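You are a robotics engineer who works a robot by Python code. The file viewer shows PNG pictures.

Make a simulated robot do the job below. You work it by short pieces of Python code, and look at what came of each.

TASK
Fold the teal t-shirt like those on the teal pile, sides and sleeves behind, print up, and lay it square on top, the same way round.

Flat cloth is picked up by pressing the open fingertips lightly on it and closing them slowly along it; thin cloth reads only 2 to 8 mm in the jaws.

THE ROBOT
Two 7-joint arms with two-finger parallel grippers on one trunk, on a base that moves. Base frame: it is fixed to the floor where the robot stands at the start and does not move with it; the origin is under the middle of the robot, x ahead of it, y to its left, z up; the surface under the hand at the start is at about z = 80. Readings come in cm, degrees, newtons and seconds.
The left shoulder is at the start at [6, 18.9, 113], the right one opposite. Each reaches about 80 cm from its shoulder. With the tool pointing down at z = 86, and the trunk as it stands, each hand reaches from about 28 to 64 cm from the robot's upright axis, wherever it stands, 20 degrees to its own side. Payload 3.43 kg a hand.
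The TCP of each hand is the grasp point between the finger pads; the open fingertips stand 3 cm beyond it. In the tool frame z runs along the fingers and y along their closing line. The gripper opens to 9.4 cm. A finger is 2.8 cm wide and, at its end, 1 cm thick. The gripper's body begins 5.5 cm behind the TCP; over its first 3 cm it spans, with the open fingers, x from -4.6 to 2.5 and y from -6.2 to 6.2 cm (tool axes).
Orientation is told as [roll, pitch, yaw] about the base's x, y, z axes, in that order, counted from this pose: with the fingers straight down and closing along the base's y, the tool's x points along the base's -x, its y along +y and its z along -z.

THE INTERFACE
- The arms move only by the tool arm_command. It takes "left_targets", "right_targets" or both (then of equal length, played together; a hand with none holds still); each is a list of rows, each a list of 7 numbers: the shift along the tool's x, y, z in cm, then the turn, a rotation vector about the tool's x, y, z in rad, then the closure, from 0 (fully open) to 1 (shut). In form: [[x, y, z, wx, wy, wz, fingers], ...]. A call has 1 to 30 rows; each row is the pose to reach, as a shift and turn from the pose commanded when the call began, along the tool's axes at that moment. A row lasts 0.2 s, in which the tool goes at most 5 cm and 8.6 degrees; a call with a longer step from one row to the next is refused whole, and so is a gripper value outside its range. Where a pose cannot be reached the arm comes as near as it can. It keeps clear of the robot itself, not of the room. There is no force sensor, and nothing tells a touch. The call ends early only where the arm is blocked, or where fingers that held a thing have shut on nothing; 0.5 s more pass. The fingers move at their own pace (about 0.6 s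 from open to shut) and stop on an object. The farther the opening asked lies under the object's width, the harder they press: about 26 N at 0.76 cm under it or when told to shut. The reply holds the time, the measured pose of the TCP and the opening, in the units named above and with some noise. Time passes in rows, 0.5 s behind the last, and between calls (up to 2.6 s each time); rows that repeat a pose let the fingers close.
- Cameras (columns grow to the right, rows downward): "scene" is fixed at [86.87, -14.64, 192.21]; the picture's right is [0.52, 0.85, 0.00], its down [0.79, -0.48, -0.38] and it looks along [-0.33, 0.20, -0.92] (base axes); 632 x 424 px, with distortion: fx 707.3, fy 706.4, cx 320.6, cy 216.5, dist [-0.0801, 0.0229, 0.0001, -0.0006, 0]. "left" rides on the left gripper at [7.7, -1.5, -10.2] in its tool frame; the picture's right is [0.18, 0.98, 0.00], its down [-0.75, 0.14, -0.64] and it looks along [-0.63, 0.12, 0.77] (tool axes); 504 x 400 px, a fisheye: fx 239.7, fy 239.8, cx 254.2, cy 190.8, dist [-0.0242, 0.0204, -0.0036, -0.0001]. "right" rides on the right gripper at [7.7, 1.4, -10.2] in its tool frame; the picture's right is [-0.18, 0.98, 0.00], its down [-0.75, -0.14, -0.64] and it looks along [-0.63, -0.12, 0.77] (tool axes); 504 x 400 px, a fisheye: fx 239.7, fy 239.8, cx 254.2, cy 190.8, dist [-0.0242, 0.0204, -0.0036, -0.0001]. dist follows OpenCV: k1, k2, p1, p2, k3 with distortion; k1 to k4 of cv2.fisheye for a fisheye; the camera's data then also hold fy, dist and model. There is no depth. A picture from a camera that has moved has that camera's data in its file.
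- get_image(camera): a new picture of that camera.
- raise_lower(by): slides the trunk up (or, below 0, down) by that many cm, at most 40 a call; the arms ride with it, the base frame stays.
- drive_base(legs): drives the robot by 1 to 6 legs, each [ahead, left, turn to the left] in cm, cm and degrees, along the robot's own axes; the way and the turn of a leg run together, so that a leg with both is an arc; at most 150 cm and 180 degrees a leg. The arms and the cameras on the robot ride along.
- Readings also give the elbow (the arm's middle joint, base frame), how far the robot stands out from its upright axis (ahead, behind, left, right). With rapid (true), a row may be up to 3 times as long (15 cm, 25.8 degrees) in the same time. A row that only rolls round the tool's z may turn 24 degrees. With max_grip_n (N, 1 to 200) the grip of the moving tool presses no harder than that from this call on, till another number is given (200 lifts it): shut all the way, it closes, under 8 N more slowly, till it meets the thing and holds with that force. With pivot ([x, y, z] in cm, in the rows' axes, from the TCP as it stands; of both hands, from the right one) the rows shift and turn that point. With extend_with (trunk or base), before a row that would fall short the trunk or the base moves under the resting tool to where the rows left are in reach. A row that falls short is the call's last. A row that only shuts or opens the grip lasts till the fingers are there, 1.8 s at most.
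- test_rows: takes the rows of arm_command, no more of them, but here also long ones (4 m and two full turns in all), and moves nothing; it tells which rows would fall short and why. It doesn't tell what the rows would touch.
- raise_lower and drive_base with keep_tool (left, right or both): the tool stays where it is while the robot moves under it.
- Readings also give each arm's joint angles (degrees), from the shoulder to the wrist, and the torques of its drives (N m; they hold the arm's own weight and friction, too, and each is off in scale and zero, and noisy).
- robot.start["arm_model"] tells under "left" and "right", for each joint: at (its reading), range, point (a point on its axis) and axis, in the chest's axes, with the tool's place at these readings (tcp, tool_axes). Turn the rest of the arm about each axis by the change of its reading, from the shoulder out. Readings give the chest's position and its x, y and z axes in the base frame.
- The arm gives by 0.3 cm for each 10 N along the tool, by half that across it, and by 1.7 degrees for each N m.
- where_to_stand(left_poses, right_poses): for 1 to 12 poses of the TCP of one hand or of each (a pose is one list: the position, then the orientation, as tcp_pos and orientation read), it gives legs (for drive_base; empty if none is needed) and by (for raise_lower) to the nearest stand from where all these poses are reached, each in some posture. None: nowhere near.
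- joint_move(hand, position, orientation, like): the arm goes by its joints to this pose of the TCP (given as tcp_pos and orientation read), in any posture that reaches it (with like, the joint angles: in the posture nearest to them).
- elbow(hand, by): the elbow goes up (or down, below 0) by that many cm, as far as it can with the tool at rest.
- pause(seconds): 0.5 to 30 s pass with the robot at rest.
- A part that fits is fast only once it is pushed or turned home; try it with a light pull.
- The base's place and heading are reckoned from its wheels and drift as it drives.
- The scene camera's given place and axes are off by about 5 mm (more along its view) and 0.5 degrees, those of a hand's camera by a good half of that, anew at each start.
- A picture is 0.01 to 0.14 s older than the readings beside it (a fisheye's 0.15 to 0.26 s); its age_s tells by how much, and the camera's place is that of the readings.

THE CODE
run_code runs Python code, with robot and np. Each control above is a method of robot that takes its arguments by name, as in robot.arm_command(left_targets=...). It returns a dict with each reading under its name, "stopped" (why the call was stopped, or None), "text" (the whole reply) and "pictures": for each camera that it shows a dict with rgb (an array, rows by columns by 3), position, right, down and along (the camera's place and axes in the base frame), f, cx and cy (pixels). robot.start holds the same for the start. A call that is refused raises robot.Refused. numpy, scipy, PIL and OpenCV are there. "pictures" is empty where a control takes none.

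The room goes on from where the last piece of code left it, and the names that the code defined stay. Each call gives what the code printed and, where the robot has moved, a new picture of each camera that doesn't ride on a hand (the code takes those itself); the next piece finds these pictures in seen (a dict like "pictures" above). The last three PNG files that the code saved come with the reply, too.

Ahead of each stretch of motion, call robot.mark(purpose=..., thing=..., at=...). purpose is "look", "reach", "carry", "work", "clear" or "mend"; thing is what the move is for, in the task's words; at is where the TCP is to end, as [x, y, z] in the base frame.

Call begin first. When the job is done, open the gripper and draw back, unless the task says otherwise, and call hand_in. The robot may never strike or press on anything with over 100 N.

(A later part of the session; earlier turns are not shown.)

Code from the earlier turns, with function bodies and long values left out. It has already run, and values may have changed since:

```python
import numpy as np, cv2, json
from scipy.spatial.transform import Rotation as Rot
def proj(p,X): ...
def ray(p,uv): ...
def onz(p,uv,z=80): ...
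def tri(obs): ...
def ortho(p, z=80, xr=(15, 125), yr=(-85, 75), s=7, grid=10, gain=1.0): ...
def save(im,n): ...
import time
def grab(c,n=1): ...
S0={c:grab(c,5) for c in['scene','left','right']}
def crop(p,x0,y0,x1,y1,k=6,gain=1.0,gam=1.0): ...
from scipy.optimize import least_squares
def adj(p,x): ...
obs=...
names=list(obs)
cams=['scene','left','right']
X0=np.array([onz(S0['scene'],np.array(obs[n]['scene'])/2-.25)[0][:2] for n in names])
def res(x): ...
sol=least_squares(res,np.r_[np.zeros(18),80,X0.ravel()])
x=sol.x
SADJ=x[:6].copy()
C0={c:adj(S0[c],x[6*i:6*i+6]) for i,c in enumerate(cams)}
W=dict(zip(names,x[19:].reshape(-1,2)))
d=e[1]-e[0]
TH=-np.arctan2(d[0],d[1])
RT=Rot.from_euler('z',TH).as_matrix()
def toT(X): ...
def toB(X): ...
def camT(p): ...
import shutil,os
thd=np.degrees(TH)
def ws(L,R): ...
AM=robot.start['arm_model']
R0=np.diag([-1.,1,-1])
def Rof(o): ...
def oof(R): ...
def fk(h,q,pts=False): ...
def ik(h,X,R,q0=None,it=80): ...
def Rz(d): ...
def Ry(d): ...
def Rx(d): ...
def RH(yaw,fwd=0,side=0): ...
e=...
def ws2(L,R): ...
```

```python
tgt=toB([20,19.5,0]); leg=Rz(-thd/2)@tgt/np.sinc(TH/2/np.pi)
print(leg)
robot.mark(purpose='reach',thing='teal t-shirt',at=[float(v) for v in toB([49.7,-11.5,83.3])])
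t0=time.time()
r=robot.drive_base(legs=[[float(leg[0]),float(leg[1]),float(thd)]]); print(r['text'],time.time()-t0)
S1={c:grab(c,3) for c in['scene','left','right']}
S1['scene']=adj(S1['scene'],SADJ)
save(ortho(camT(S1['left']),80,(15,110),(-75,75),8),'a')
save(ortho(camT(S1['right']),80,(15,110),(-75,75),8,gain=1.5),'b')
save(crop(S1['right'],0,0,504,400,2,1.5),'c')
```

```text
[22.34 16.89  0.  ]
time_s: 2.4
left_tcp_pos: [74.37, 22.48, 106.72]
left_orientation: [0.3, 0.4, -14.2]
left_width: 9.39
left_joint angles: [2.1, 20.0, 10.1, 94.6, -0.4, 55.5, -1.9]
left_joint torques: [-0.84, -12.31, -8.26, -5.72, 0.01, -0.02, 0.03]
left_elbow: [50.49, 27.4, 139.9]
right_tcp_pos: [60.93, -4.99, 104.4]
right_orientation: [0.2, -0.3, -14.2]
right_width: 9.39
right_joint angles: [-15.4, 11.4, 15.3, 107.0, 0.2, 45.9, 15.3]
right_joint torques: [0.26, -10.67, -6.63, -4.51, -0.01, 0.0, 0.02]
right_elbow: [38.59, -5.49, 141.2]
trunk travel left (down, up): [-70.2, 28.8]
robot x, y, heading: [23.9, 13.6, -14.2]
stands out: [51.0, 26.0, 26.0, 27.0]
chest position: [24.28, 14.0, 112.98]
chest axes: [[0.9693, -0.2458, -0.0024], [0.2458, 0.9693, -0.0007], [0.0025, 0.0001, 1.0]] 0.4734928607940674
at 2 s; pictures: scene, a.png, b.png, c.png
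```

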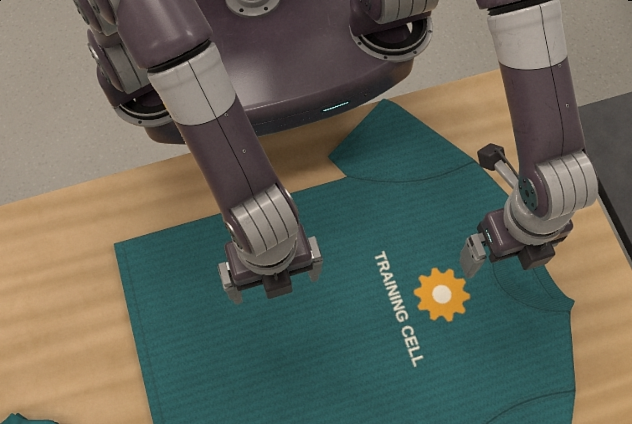

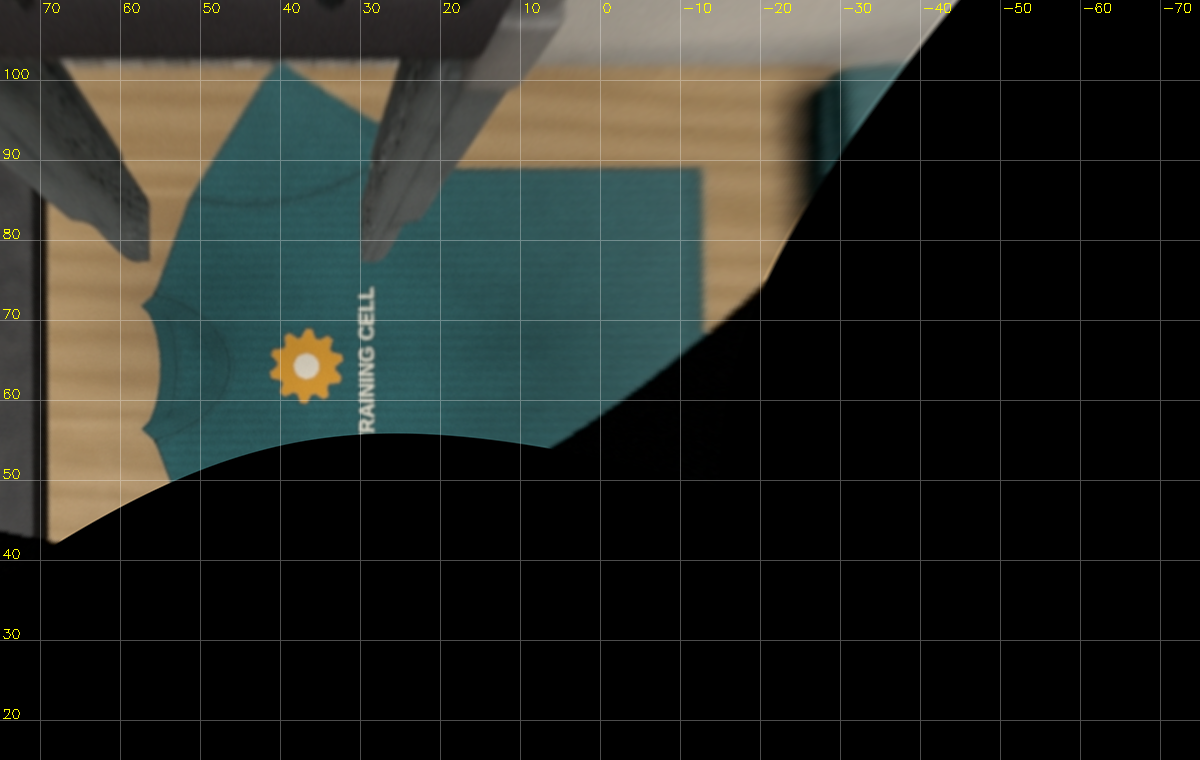

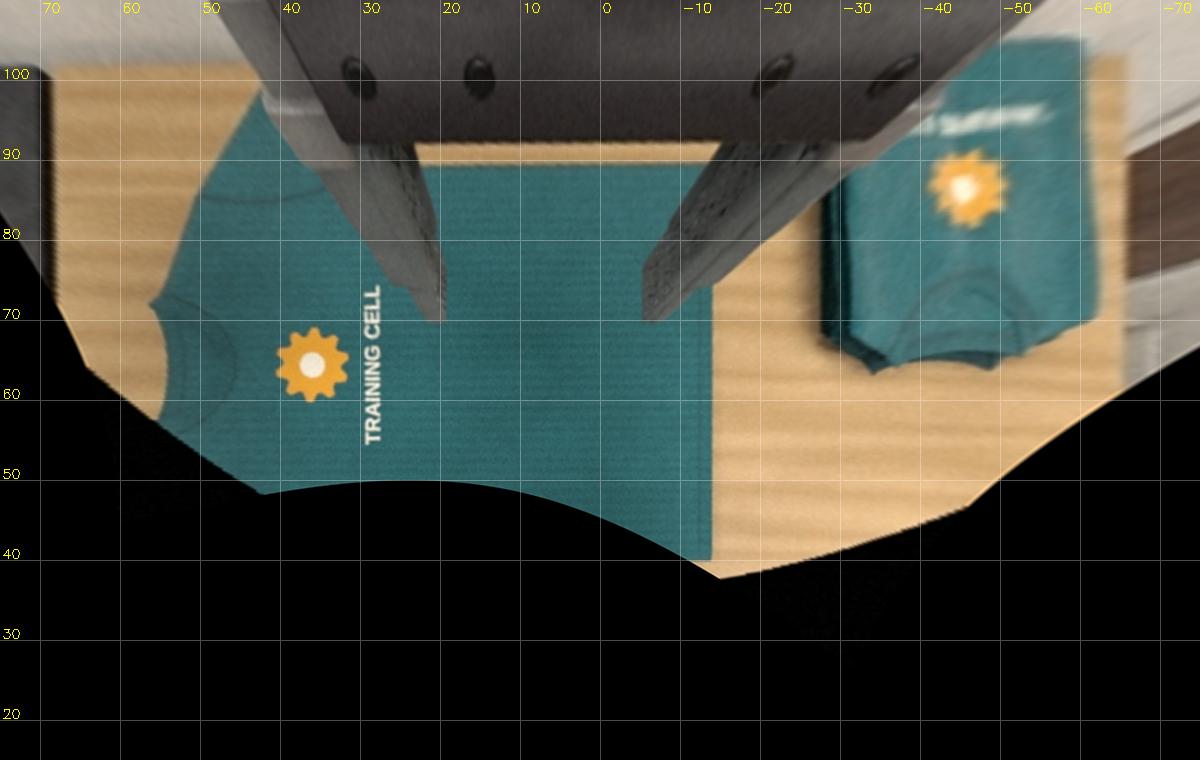

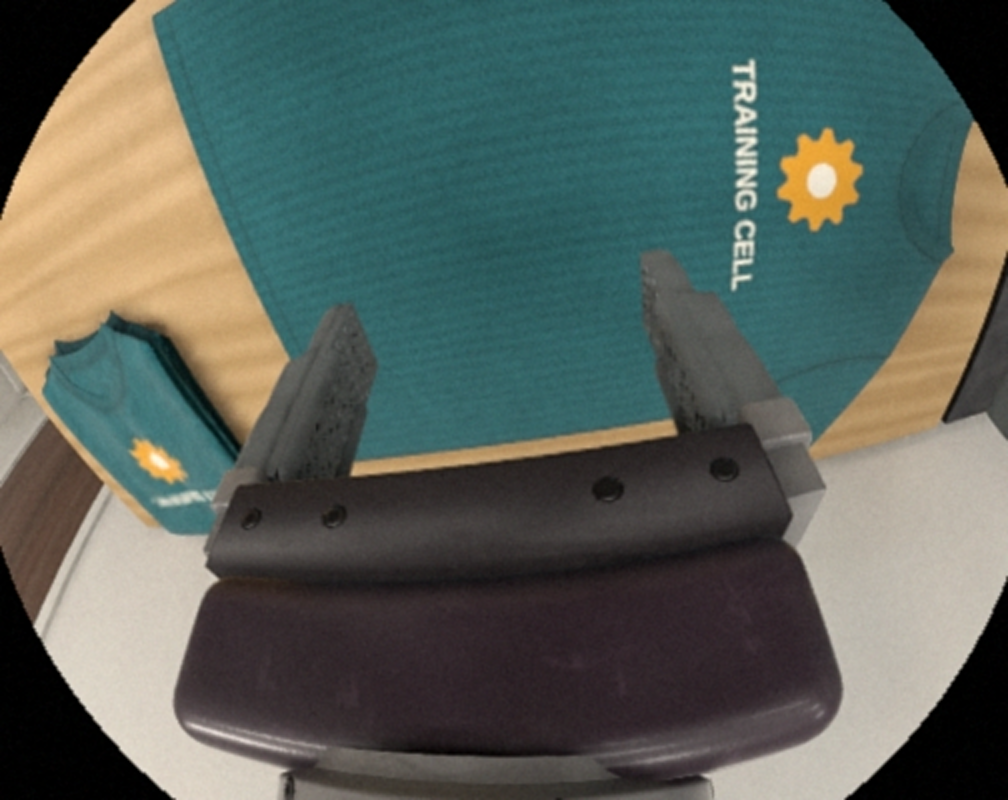

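```python
S1['right']=grab('right',10); S1['left']=grab('left',6)
save(crop(S1['right'],0,130,150,280,7,1.6,0.75),'a')
save(crop(S1['left'],0,0,504,400,2,1.1),'b')
save(crop(S0['left'],0,100,80,230,7,1.3,0.8),'c')
```

```text
at 2 s; pictures: a.png, b.png, c.png
```

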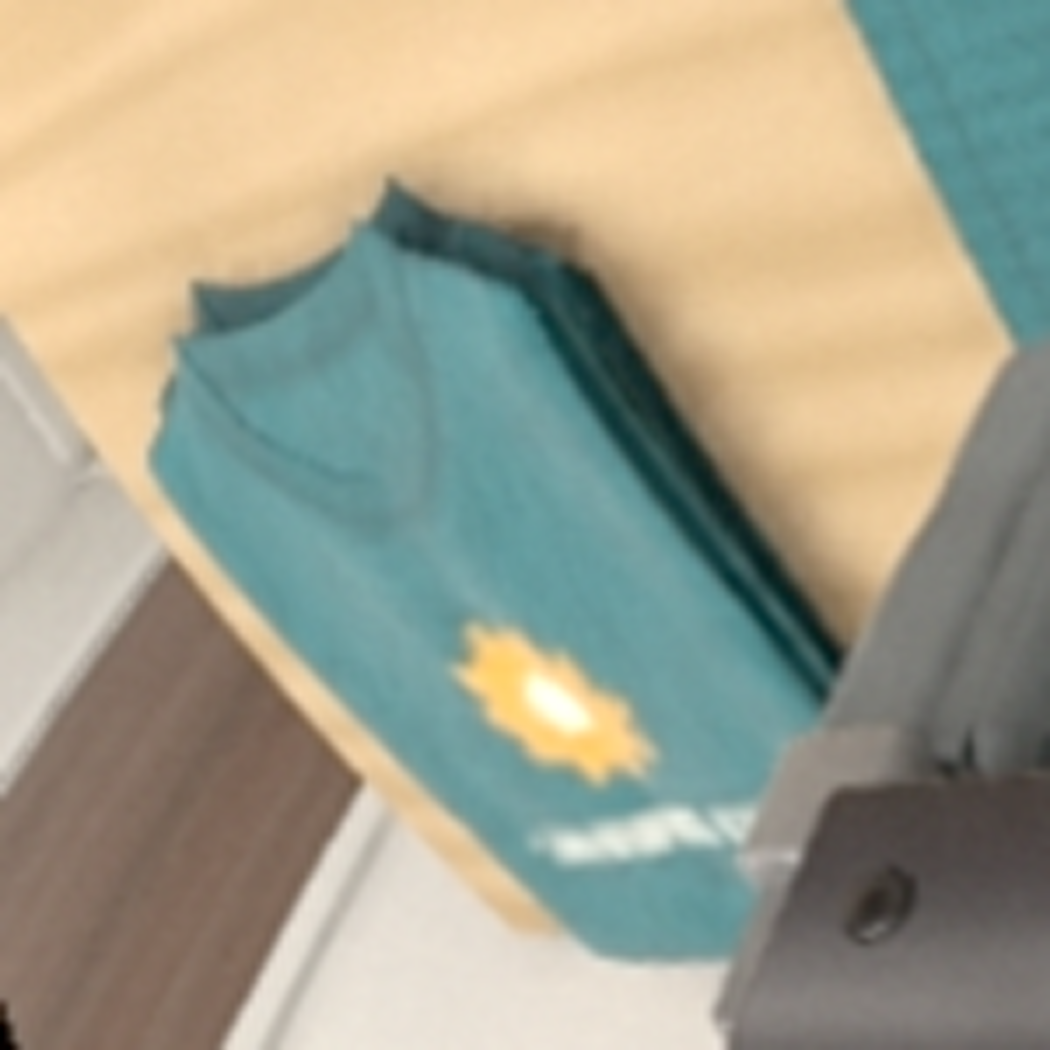

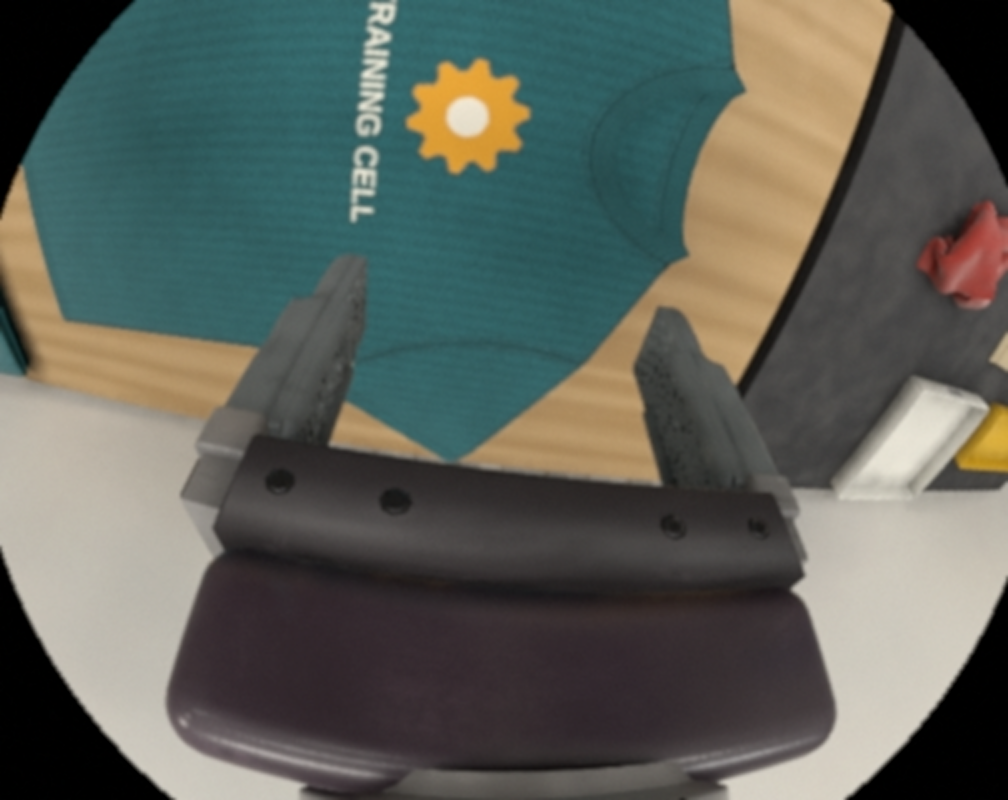

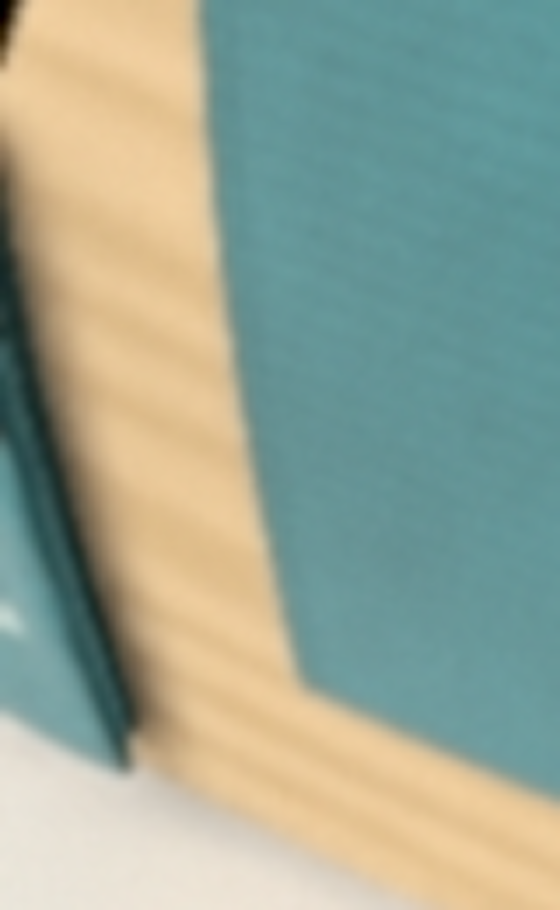

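```python
h2=lambda u,v:np.array([u,v])/2-.25
c6=lambda u,v:np.array([u,v])/6+[0,150]-.42
c7=lambda u,v:np.array([u,v])/7+[0,130]-.43
l7=lambda u,v:np.array([u,v])/7+[0,100]-.43
O={n:{c[0]+'0':h2(*uv) for c,uv in o.items()} for n,o in obs.items()}
O['hem near']['r1']=h2(154,13); O['gear']['r1']=h2(822,181); O['gear']['l1']=h2(468,117); O['T']['r1']=h2(744,61)
O['collar1']['l1']=h2(746,91); O['collar2']['l1']=h2(690,256); O['collar2']['r1']=h2(954,252)
O['hem far']={'l0':l7(300,686),'l1':h2(63,320)}
O['shoulder2']={'s0':h2(1151,781),'l1':h2(588,362),'r1':h2(889,358)}
O['tcorner2']={'r0':c6(408,684),'r1':c7(512,932)}
flat=list(O)
O.update({'lowL':{'r0':c6(538,208),'r1':c7(390,174),'s0':h2(25,828)},'lowR':{'r0':c6(292,205),'r1':c7(193,280)},
'topL':{'r0':c6(512,244),'r1':c7(357,224),'s0':h2(34,826)},'topR':{'r0':c6(272,248),'r1':c7(176,338)},
'cornR':{'r0':c6(218,335),'r1':c7(148,458)},'cornL':{'r0':c6(680,358),'r1':c7(530,298)},
'farR':{'r0':c6(520,738),'r1':c7(595,955)},'pgear':{'r0':c6(565,587),'r1':c7(557,707)},'neck':{'r0':c6(485,455),'r1':c7(395,540)},
'farL':{'l0':l7(125,772),'l1':h2(24,375)}})
nm=list(O)
V={'s0':S0['scene'],'l0':S0['left'],'r0':S0['right'],'l1':S1['left'],'r1':S1['right']}
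def adjc(p,x):   # correction in the camera's own axes
    B=np.array([p['right'],p['down'],p['along']]).T
    return adj(p,np.r_[B@x[:3],B@x[3:]])
def odo(p,o,c=np.array([24.,13.7,0])):
    q=adj(p,np.r_[0,0,0,0,0,o[2]]); q['position']=Rz(np.degrees(o[2]))@(p['position']-c)+c+[o[0],o[1],0]; return q
def cams_(x):
    return {'s0':adj(V['s0'],x[:6]),'l0':adjc(V['l0'],x[6:12]),'r0':adjc(V['r0'],x[12:18]),
      'l1':odo(adjc(V['l1'],x[6:12]),x[18:21]),'r1':odo(adjc(V['r1'],x[12:18]),x[18:21])}
Xi=np.array([onz(V[list(O[n])[0]],list(O[n].values())[0],80 if n in flat else 83)[0] for n in nm])
def res(x):
    cs=cams_(x); X=x[22:].reshape(-1,3); r=[]
    for n,P_ in zip(nm,X):
        for c,uv in O[n].items(): r+=list((proj(cs[c],P_)-uv)/0.7)
        if n in flat: r.append((P_[2]-x[21]+(0.2 if 'corner' in n else 0))/0.1)
    g=dict(zip(nm,X)); r.append((np.linalg.norm(g['topL']-g['topR'])-15.3)/0.4); r.append((np.linalg.norm(g['topL']/2+g['topR']/2-g['pgear'])-20.4)/0.4)
    r+=list(x[0:3]/0.6)+list(x[3:6]/0.009)
    for i in(6,12): r+=list(x[i:i+3]/0.4)+list(x[i+3:i+6]/0.006)
    r+=[x[18]/.7,x[19]/.7,x[20]/.01,(x[21]-80.2)/.7]
    return np.array(r)
sol=least_squares(res,np.r_[np.zeros(21),80.2,Xi.ravel()],loss='soft_l1'); x=sol.x
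print(sol.cost,x[:3],np.degrees(x[3:6]),'|',x[6:9],np.degrees(x[9:12]),'|',x[12:15],np.degrees(x[15:18]),'|',x[18:20],np.degrees(x[20]),x[21])
G={n:toT(P_) for n,P_ in zip(nm,x[22:].reshape(-1,3))}
for n in nm: print(n,G[n])
XCAL=x[:22].copy(); CS=cams_(x)
save(ortho(camT(CS['r1']),G['pgear'][2],(50,105),(-65,-15),14,5,gain=1.5),'a')
```

```text
32.716774628212825 [ 0.35 -0.04 -0.02] [-0.07 -0.56 -0.07] | [-0.18 -0.14 -0.11] [ 0.1  -0.16 -0.01] | [ 0.22  0.02 -0.09] [ 0.66  0.11 -0.01] | [-0.16  0.03] -0.16064255127450935 79.97706223577873
hem near [ 39.24 -13.46  79.98]
sleeve tip [25.96 39.64 79.94]
sleeve low [34.34 26.05 79.99]
armpit [39.01 28.08 79.99]
gear [63.96 36.35 80.  ]
shoulder [42.83 50.79 80.02]
collar1 [56.19 56.94 79.98]
collar2 [71.68 57.   79.96]
T [54.04 29.46 79.97]
corner [26.   68.69 79.78]
hem far [ 88.66 -13.58  79.97]
shoulder2 [85.12 51.06 79.93]
tcorner2 [101.8  -64.93  79.78]
lowL [ 62.55 -34.25  79.6 ]
lowR [ 63.02 -48.26  79.82]
topL [ 62.8  -33.5   81.89]
topR [ 64.11 -48.87  81.49]
cornR [ 67.66 -53.76  83.25]
cornL [ 66.79 -27.17  82.64]
farR [ 97.38 -50.8   83.89]
pgear [ 83.6  -41.1   82.06]
neck [ 73.16 -39.79  83.56]
farL [ 97.67 -25.85  82.71]
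at 2 s; pictures: a.png
```

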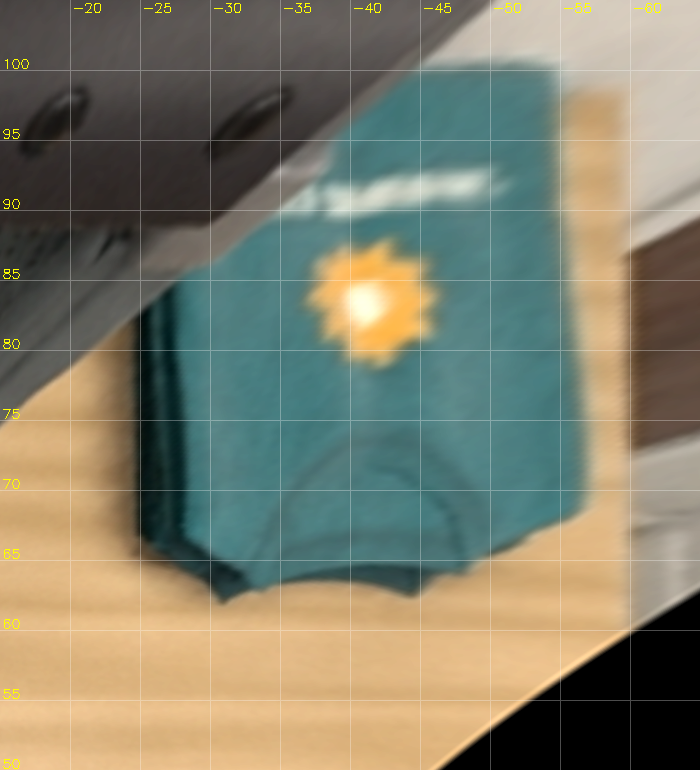

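```python
from scipy.interpolate import PchipInterpolator
ODO=dict(R=RT.T@Rz(np.degrees(XCAL[20])),t=None)
_c=np.array([24.,13.7,0]); ODO['t']=RT.T@(_c+[XCAL[18],XCAL[19],0]-Rz(np.degrees(XCAL[20]))@_c)
def o2T(X): return ODO['R']@np.asarray(X,float)+ODO['t']
def T2o(X): return ODO['R'].T@(np.asarray(X,float)-ODO['t'])
def cam(c,n=2):
    p=grab(c,n)
    if c=='scene': return camT(adj(p,XCAL[:6]))
    p=adjc(p,XCAL[6:12] if c=='left' else XCAL[12:18]); q=dict(p)
    q['position']=o2T(p['position'])
    for k in('right','down','along'): q[k]=ODO['R']@p[k]
    return q
HS=('left','right'); LAST=r
def meas(h,rr=None):
    rr=rr or LAST
    return o2T(rr[h+'_tcp_pos']),ODO['R']@Rof(rr[h+'_orientation'])
CMD={h:meas(h) for h in HS}
# state of a hand: fingertip a,b,z, yaw, fwd lean, side lean, opening
def pose(s):
    R=RH(*s[3:6]); return np.array(s[:3])-3*R[:,2],R
def state_of(h,w):
    X,R=CMD[h]; e=Rot.from_matrix(R@R0.T).as_euler('XYZ',degrees=True)
    return np.r_[X+3*R[:,2],e[2],-e[1],e[0],w]
ST={h:state_of(h,9.4) for h in HS}
def path(h,wps,n,ts=None,ease=True):
    P_=np.array([ST[h]]+[np.array(w,float) for w in wps])
    if ts is None: ts=np.linspace(0,1,len(P_))
    u=np.arange(1,n+1)/n
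    if ease:
        g=np.linspace(0,1,401); v=np.minimum(1,np.minimum(g,1-g)/0.2+0.08); c=np.r_[0,np.cumsum((v[1:]+v[:-1])/2)]; u=np.interp(u,g,c/c[-1])
    return PchipInterpolator(ts,P_)(u)
def rows(h,S):
    X0,Rc=CMD[h]; out=[]
    for s in S:
        X,R=pose(s)
        out.append([float(v) for v in np.r_[Rc.T@(X-X0),Rot.from_matrix(Rc.T@R).as_rotvec(),np.clip(1-s[6]/9.4,0,1)]])
    return out
def test(**PS):
    r=robot.test_rows(**{h+'_targets':rows(h,S) for h,S in PS.items()}); print(r['text'])
def report():
    for h in HS:
        X,R=meas(h); Xc,Rc=CMD[h]
        print(h,'tip',X+3*R[:,2],'err',X-Xc,np.degrees(Rot.from_matrix(R@Rc.T).as_rotvec()),'w',LAST[h+'_width'],'q',LAST[h+'_joint angles'],'tq',LAST[h+'_joint torques'])
    print('t',LAST['time_s'],'chest z',LAST['chest position'][2],'stopped',LAST['stopped'])
def go(opts={},**PS):
    global LAST
    LAST=robot.arm_command(**{h+'_targets':rows(h,S) for h,S in PS.items()},**opts)
    for h,S in PS.items(): ST[h]=np.array(S[-1]); CMD[h]=pose(S[-1])
    if LAST['stopped']: print(LAST['text'])
    report()
def mark(p,s,thing='teal t-shirt'): robot.mark(purpose=p,thing=thing,at=[float(v) for v in T2o(pose(s)[0])])
print(ST)
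L=[49.7,50.3,82.5,-90,0,0,5.2]; Rr=[49.7,-11.5,82.5,90,0,0,5.2]
PL=path('left',[L],15); PR=path('right',[Rr],15)
test(left=PL,right=PR)
```

```text
{'left': array([ 66.34,  40.12, 103.72,   0.01,  -0.4 ,   0.3 ,   9.4 ]), 'right': array([ 60.09,  10.18, 101.4 ,   0.01,   0.3 ,   0.2 ,   9.4 ])}
every row is in reach
at 2 s; pictures: scene
```

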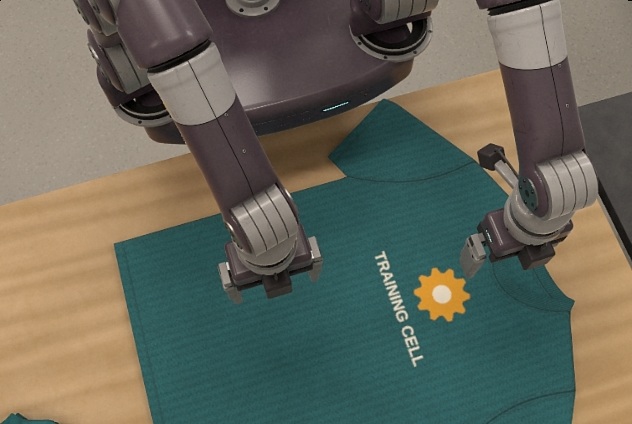

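```python
mark('reach',[49.7,50.3,80,-90,0,0,5.2])
go(left=PL,right=PR)
def looks(k=2):
    global C
    C={c:cam(c) for c in('scene','left','right')}
    for h in HS: save(crop(C[h],0,0,504,400,k,1.5 if h=='right' else 1.05),h)
looks()
def over(p,pts,im,k=2,col=(255,0,0)):
    for uv in proj(p,pts): cv2.circle(im,(int(uv[0]*k+k/2),int(uv[1]*k+k/2)),3,col,-1)
    return im
ims=[]
for h in HS:
    s=ST[h]; im=ortho(C[h],80,(30,70),(s[1]-20,s[1]+10) if h=='left' else (s[1]-10,s[1]+20),18,5,1.4 if h=='right' else 1)
    ims.append(im[:720,:540])
save(np.hstack(ims),'a')
```

```text
left tip [49.51 50.27 82.57] err [-0.19 -0.02  0.07] [-0.1  -0.    0.21] w 5.21 q [26.7, 22.0, 37.1, 117.1, 1.6, 3.8, -118.1] tq [-0.47, -10.3, -6.12, -2.2, -0.09, -0.04, 0.08]
right tip [ 49.46 -11.53  82.57] err [-0.23 -0.04  0.07] [0.2  0.1  0.01] w 5.18 q [27.2, 21.7, 37.7, 116.5, 2.5, 4.3, -119.7] tq [0.77, -10.33, -5.35, -0.89, 0.02, 0.05, -0.01]
t 6.5 chest z 112.99 stopped None
at 6 s; pictures: scene, left.png, right.png, a.png
```

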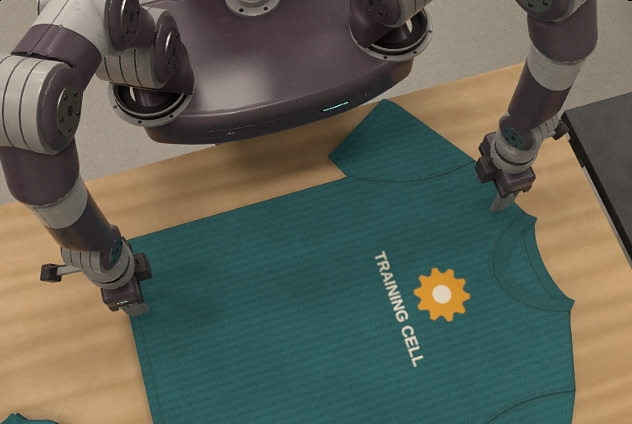

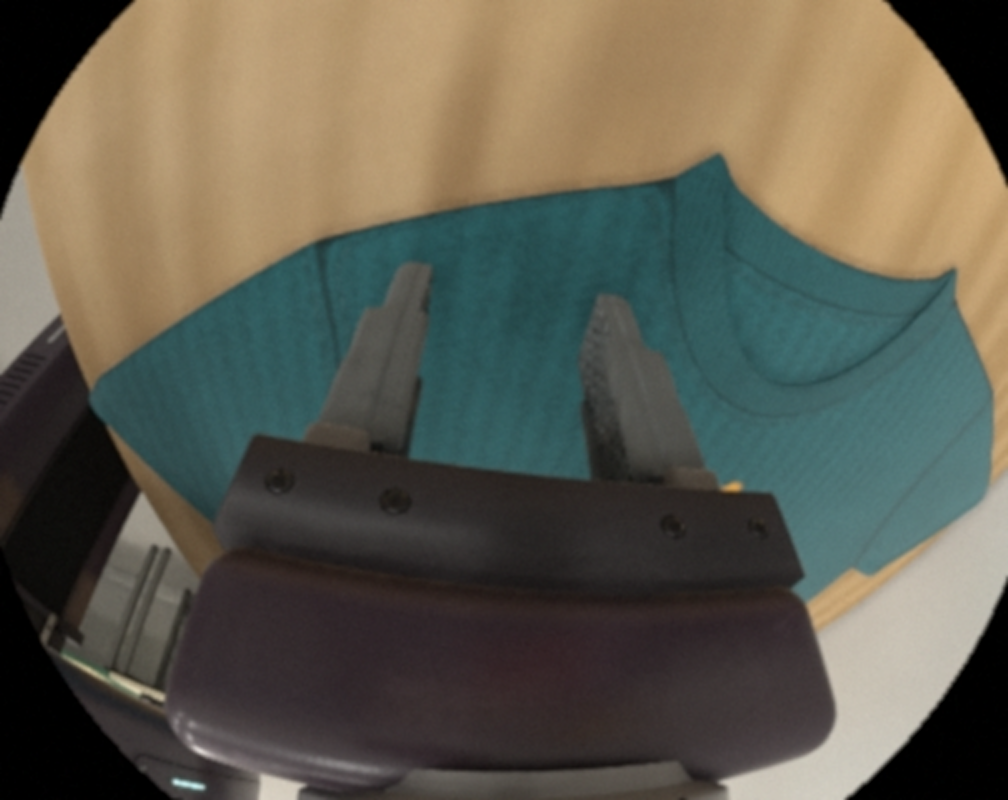

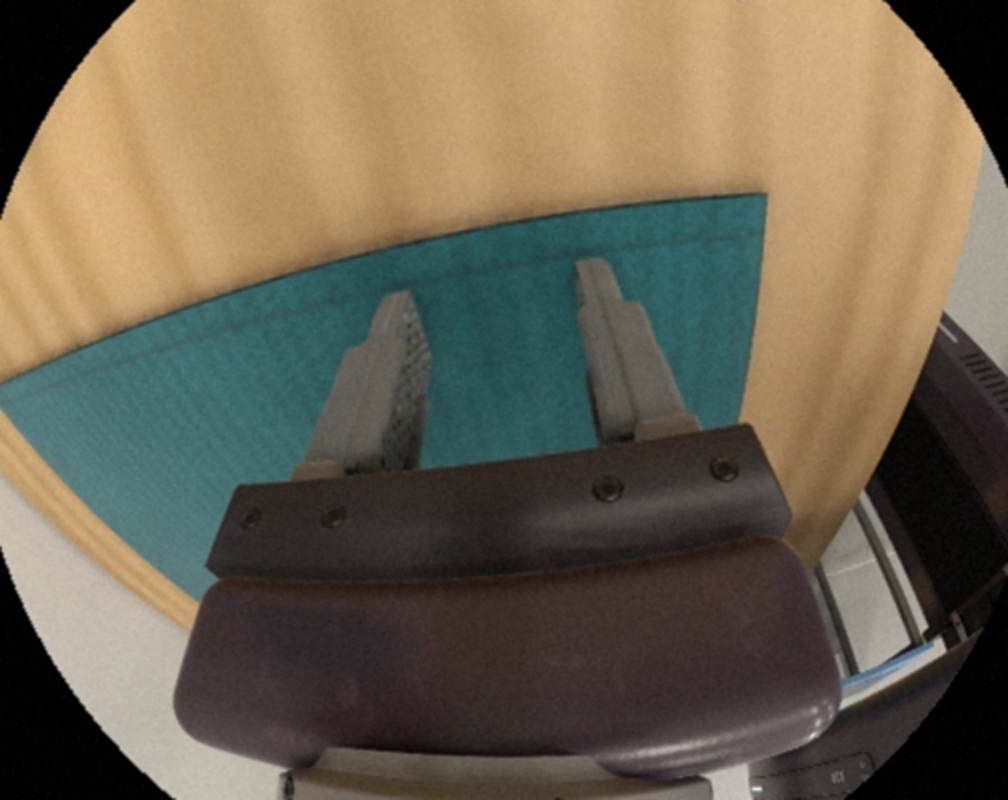

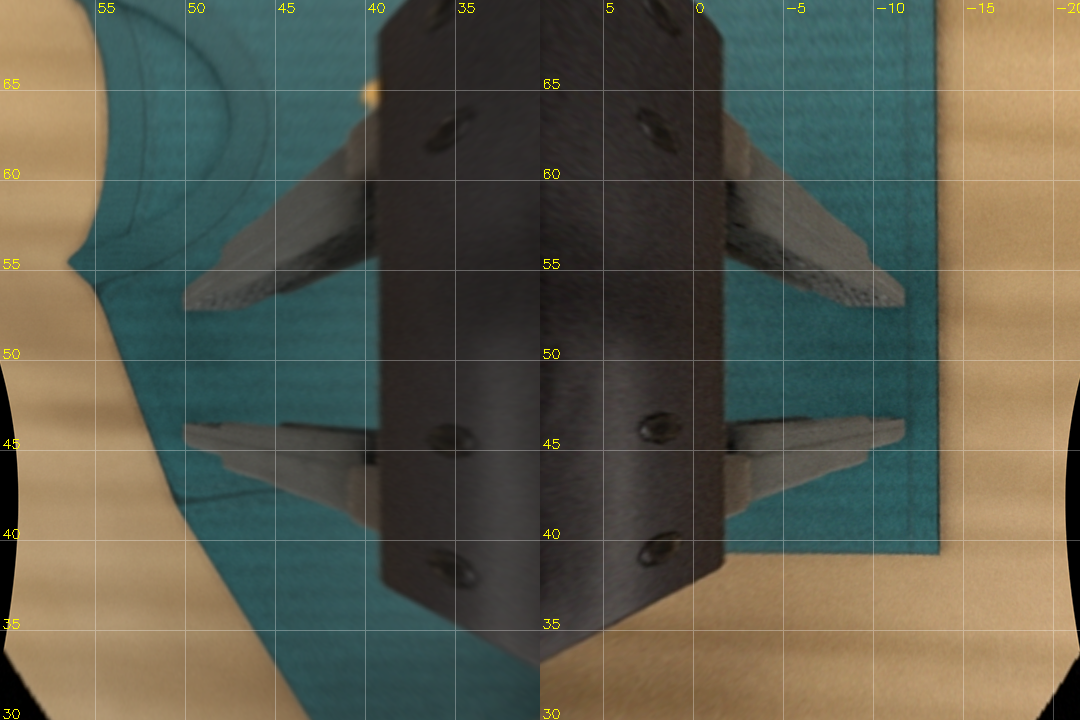

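```python
L=[49.3,50.3,79.75,-90,0,0,5.2]; Rr=[49.9,-11.6,79.75,90,0,0,5.2]
go(left=path('left',[L],6),right=path('right',[Rr],6))
looks()
```

```text
left tip [49.15 50.28 80.24] err [-0.16 -0.02  0.49] [-0.1  -0.1   0.21] w 5.21 q [26.9, 22.6, 43.2, 112.3, 3.9, 1.8, -120.6] tq [-0.73, -6.94, -3.31, -1.41, 0.01, 0.21, 0.02]
right tip [ 49.67 -11.61  80.39] err [-0.25 -0.    0.64] [-0.1  -0.4   0.01] w 5.18 q [27.1, 25.2, 39.0, 114.1, 5.2, 1.3, -122.3] tq [0.32, -5.39, -2.62, -0.32, 0.05, 0.12, 0.01]
t 8.0 chest z 112.67 stopped None
at 8 s; pictures: scene, left.png, right.png
```

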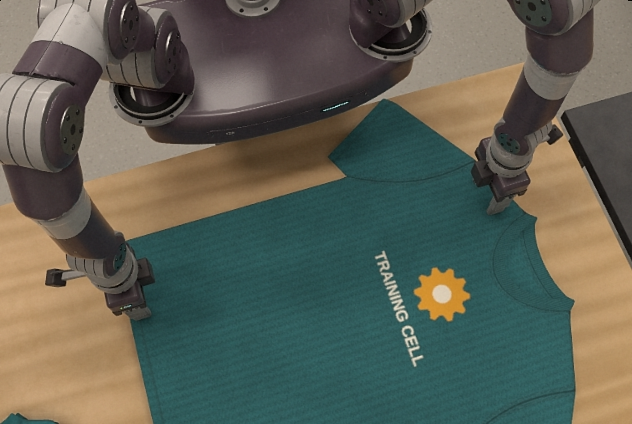

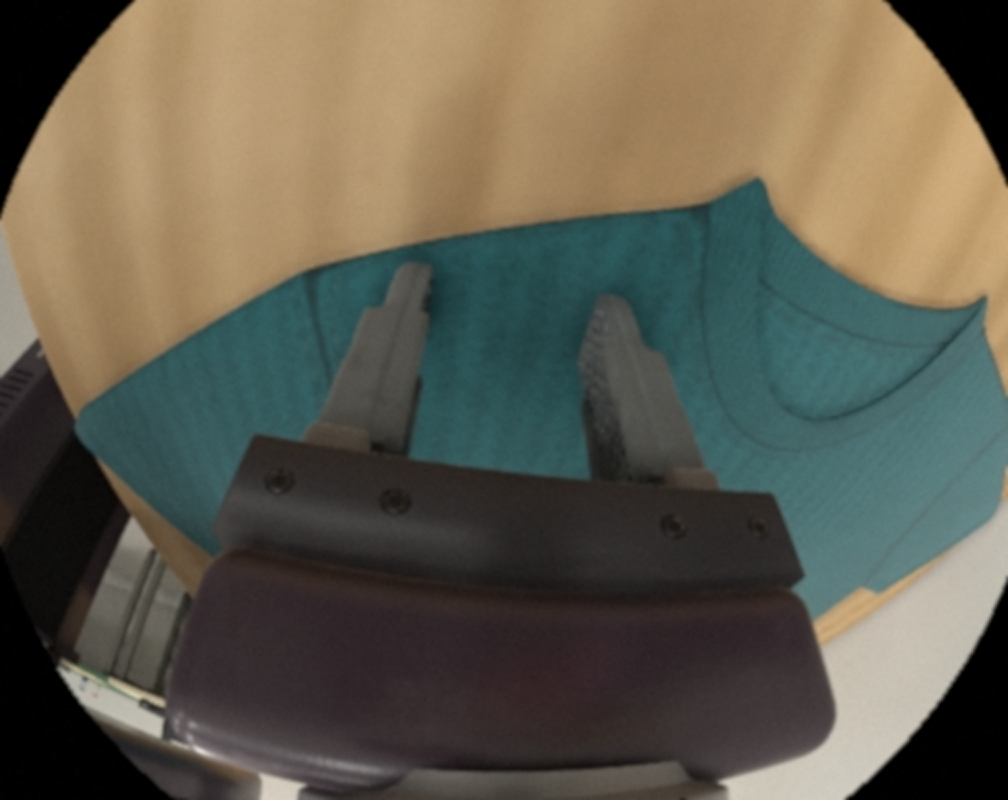

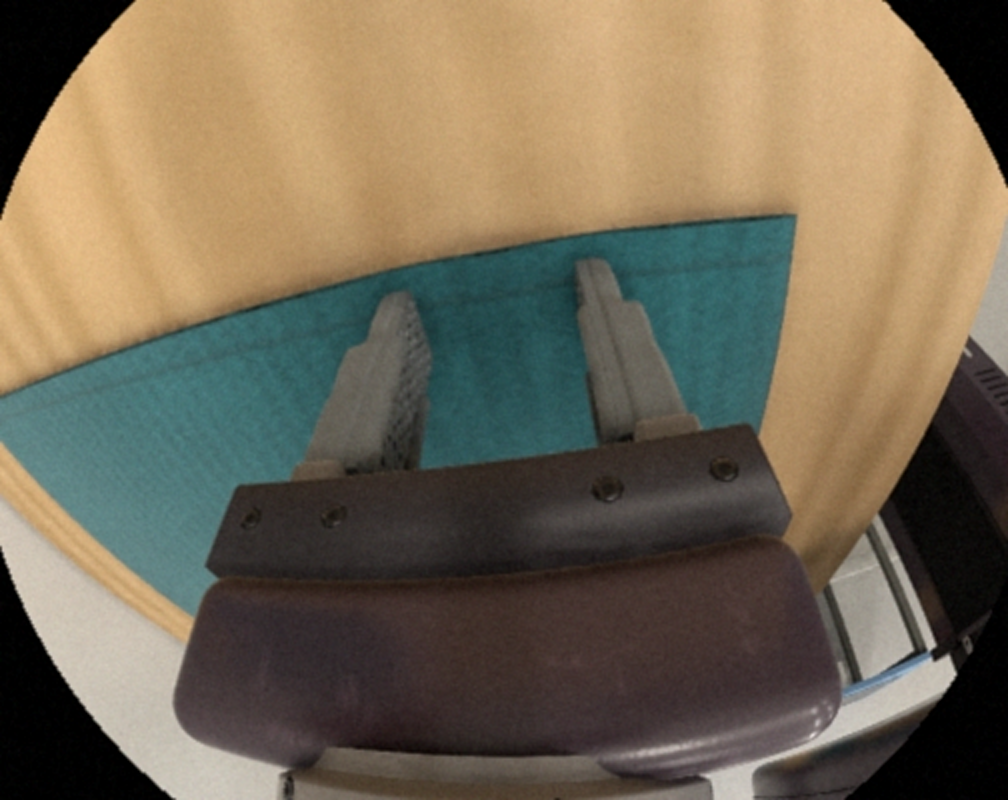

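```python
def closing(h,z,w0=None):
    s=ST[h].copy(); w0=w0 or s[6]; out=[]
    for w in list(np.arange(w0-0.45,1.25,-0.45))+[0.7,0,0]:
        t=s.copy(); t[2]=z; t[6]=w; out.append(t)
    return np.array(out)
mark('reach',ST['left'])
go(left=closing('left',79.85),right=closing('right',79.98))
looks()
```

```text
left tip [49.12 50.26 80.27] err [-0.2  -0.03  0.42] [-0.3  -0.3  -0.29] w 0.74 q [27.2, 18.0, 49.7, 108.3, 5.5, 3.9, -123.0] tq [-0.21, -7.85, -5.3, -2.32, -0.04, -0.23, 0.04]
right tip [ 49.73 -11.68  80.41] err [-0.18 -0.07  0.43] [-0.1  -0.2   0.01] w 0.78 q [26.9, 26.7, 36.3, 115.7, 1.8, 1.0, -118.7] tq [0.74, -7.64, -3.82, -0.67, 0.02, -0.08, -0.01]
t 15.7 chest z 112.61 stopped None
at 16 s; pictures: scene, left.png, right.png
```

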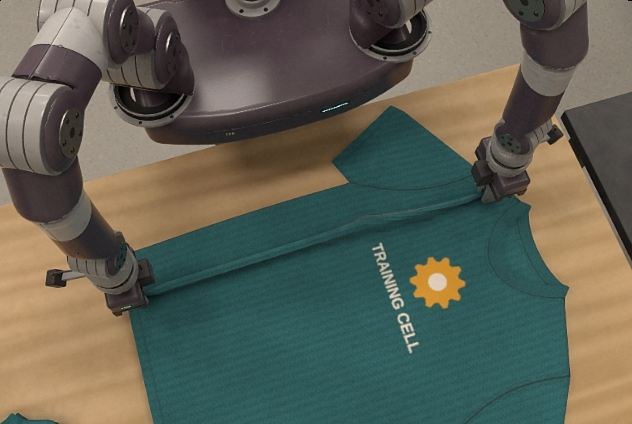

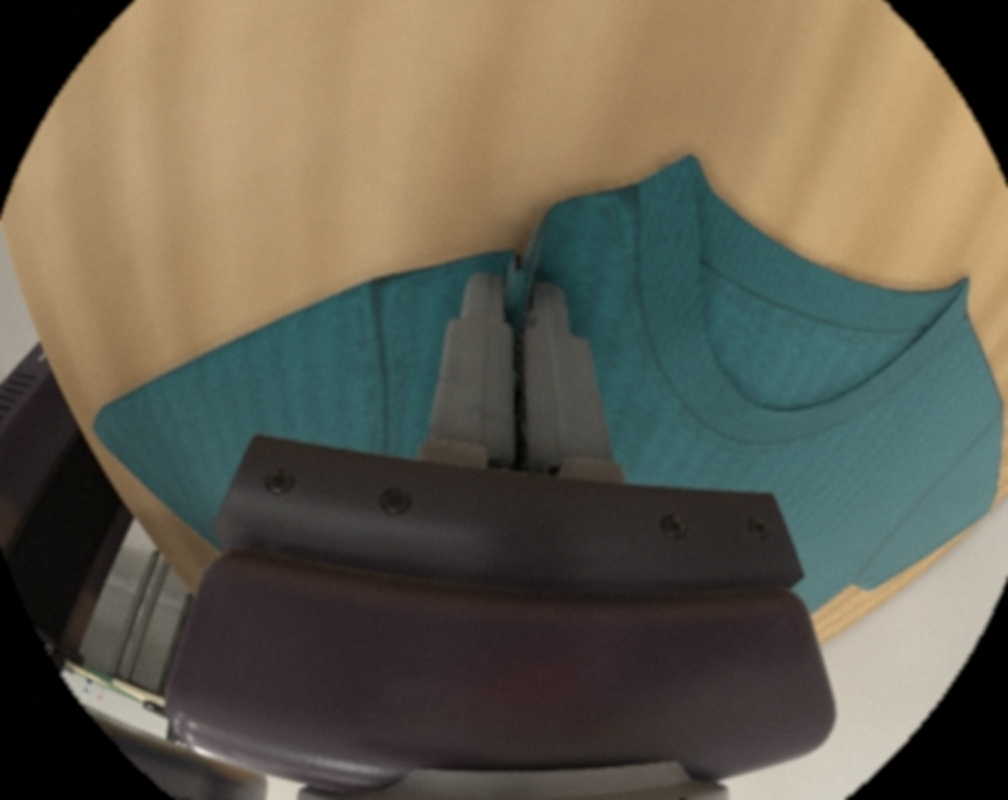

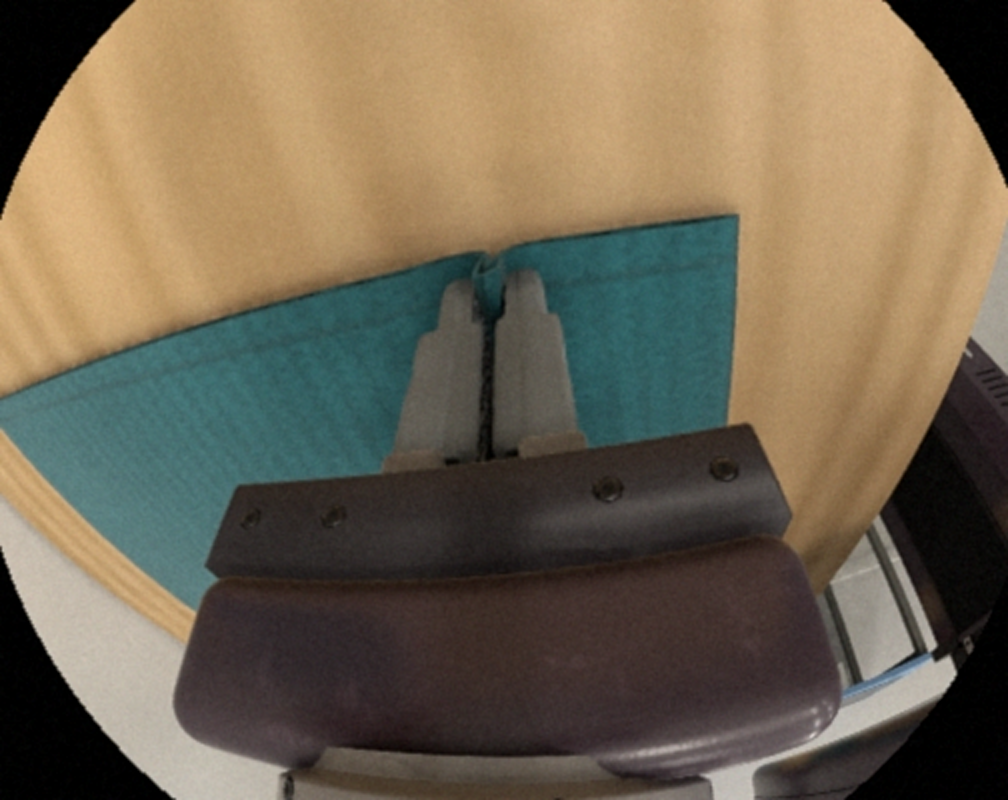

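```python
zoom=np.hstack([crop(C['left'],220,85,300,185,8,1.3),crop(C['right'],205,95,285,195,8,1.9)]); save(zoom,'z')
OFF={'left':np.array([-0.3,50.3]),'right':np.array([0.3,-11.6])}
def both(wps,n,ts=None,w=0,ease=True,spread=None):
    out={}
    for h in HS:
        sg=1 if h=='left' else -1
        out[h]=path(h,[[p[0]+OFF[h][0],OFF[h][1]+sg*(p[4] if len(p)>4 else 0),p[1],-90*sg,p[2],0,p[3] if len(p)>3 else w] for p in wps],n,ts,ease)
    return out
PS=both([(51,86,0,0,.1),(57,97,5,0,.2),(66,106.5,12,0,.3)],18,ts=[0,.2,.6,1])
test(**PS)
# paper test of the lay-down
for ae,fw in((42,30),(44,30),(46,30),(44,20)):
    S={h:np.array([[66+OFF[h][0],OFF[h][1],106.5,-90 if h=='left' else 90,12,0,0],[55,OFF[h][1],93,-90 if h=='left' else 90,25,0,0],[ae,OFF[h][1],81.5,-90 if h=='left' else 90,fw,0,0],[ae-4,OFF[h][1],88,-90 if h=='left' else 90,fw,0,2.5]]) for h in HS}
    print(ae,fw); test(**S)
```

```text
every row is in reach
42 30
left hand would fall short: row 2, 3, 4 (row 2: joint 2, 7 at its end (1 is at the shoulder); short by 1.8 cm and 2.0 degrees; another posture of the arm reaches the last pose; with extend_with the robot looks for a place from which the rows are in reach)
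right hand would fall short: row 2, 3, 4 (row 2: joint 2, 7 at its end (1 is at the shoulder); short by 1.8 cm and 2.0 degrees; another posture of the arm reaches the last pose; with extend_with the robot looks for a place from which the rows are in reach)
44 30
left hand would fall short: row 2, 3, 4 (row 2: joint 2, 7 at its end (1 is at the shoulder); short by 1.8 cm and 2.0 degrees; another posture of the arm reaches the last pose; with extend_with the robot looks for a place from which the rows are in reach)
right hand would fall short: row 2, 3, 4 (row 2: joint 2, 7 at its end (1 is at the shoulder); short by 1.8 cm and 2.0 degrees; another posture of the arm reaches the last pose; with extend_with the robot looks for a place from which the rows are in reach)
46 30
left hand would fall short: row 2, 3, 4 (row 2: joint 2, 7 at its end (1 is at the shoulder); short by 1.8 cm and 2.0 degrees; another posture of the arm reaches the last pose; with extend_with the robot looks for a place from which the rows are in reach)
right hand would fall short: row 2, 3, 4 (row 2: joint 2, 7 at its end (1 is at the shoulder); short by 1.8 cm and 2.0 degrees; another posture of the arm reaches the last pose; with extend_with the robot looks for a place from which the rows are in reach)
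44 20
left hand would fall short: row 2, 3, 4 (row 2: joint 2, 7 at its end (1 is at the shoulder); short by 1.8 cm and 2.0 degrees; another posture of the arm reaches the last pose; with extend_with the robot looks for a place from which the rows are in reach)
right hand would fall short: row 2, 3, 4 (row 2: joint 2, 7 at its end (1 is at the shoulder); short by 1.8 cm and 2.0 degrees; another posture of the arm reaches the last pose; with extend_with the robot looks for a place from which the rows are in reach)
at 16 s; pictures: scene, z.png
```

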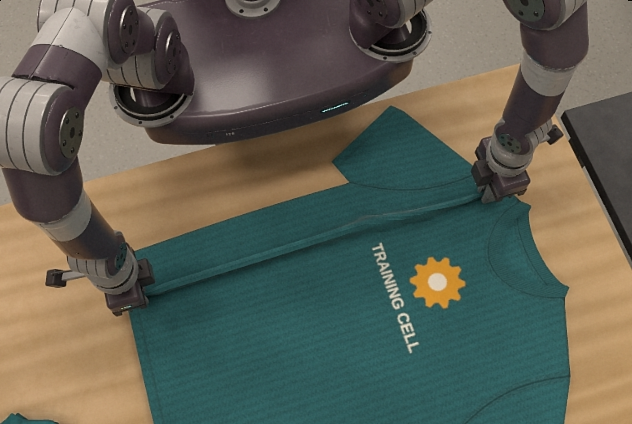

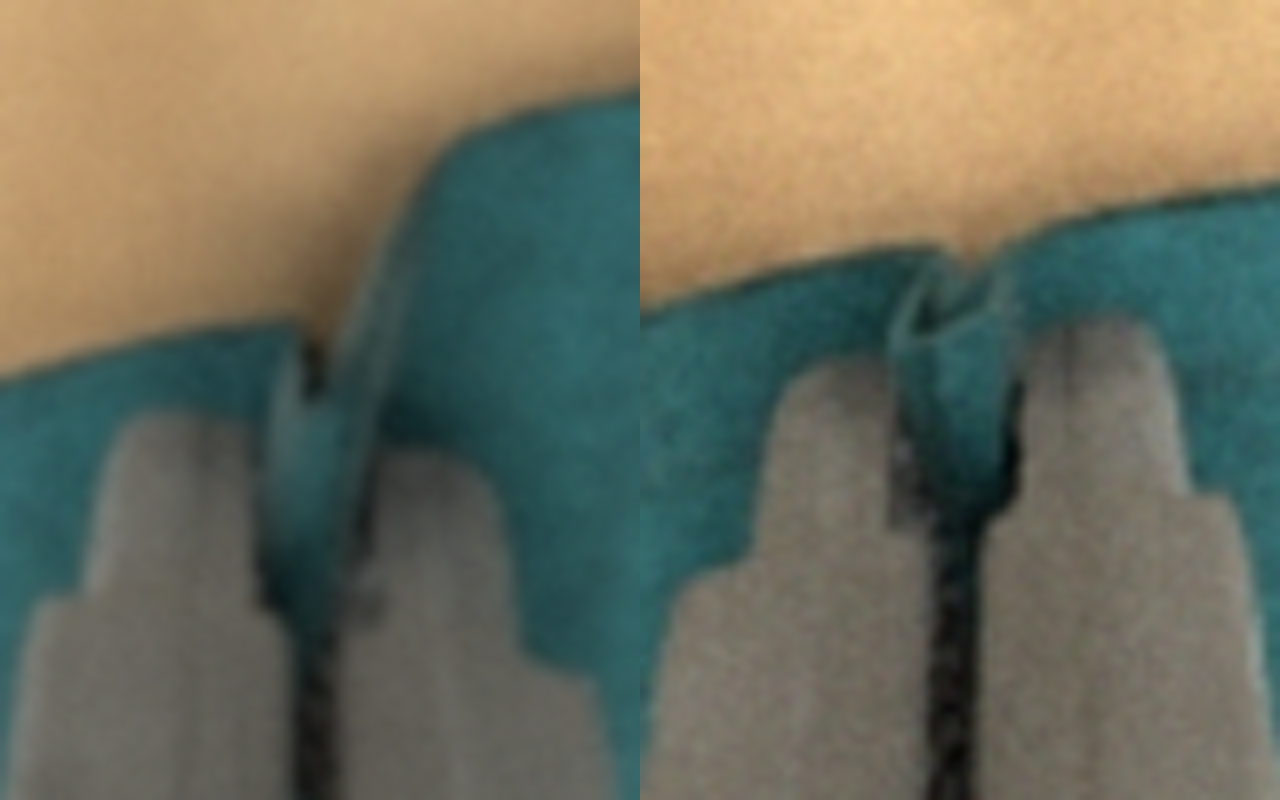

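```python
PS=both([(51,86,0,0,.1),(57,97,2,0,.2),(66,106.5,6,0,.3)],18,ts=[0,.2,.6,1])
test(**PS)
mark('work',PS['left'][-1])
go(**PS)
looks(); save(crop(C['scene'],0,0,632,424,2,1.2),'scene')
```

```text
every row is in reach
left tip [ 65.56  50.49 106.62] err [-0.14 -0.1   0.12] [-0.2   0.1  -0.09] w 0.37 q [18.2, 10.6, 20.4, 89.1, 2.6, 54.3, -109.6] tq [-0.38, -11.25, -9.42, -6.64, -0.28, -0.14, 0.08]
right tip [ 66.11 -11.93 106.56] err [-0.17 -0.03  0.07] [-0.1   0.3   0.01] w 0.37 q [18.2, 17.8, 8.5, 94.8, 2.2, 53.4, -109.5] tq [0.59, -12.29, -7.21, -5.71, -0.23, -0.32, 0.04]
t 19.8 chest z 113.23 stopped None
at 20 s; pictures: scene, left.png, right.png, scene.png
```

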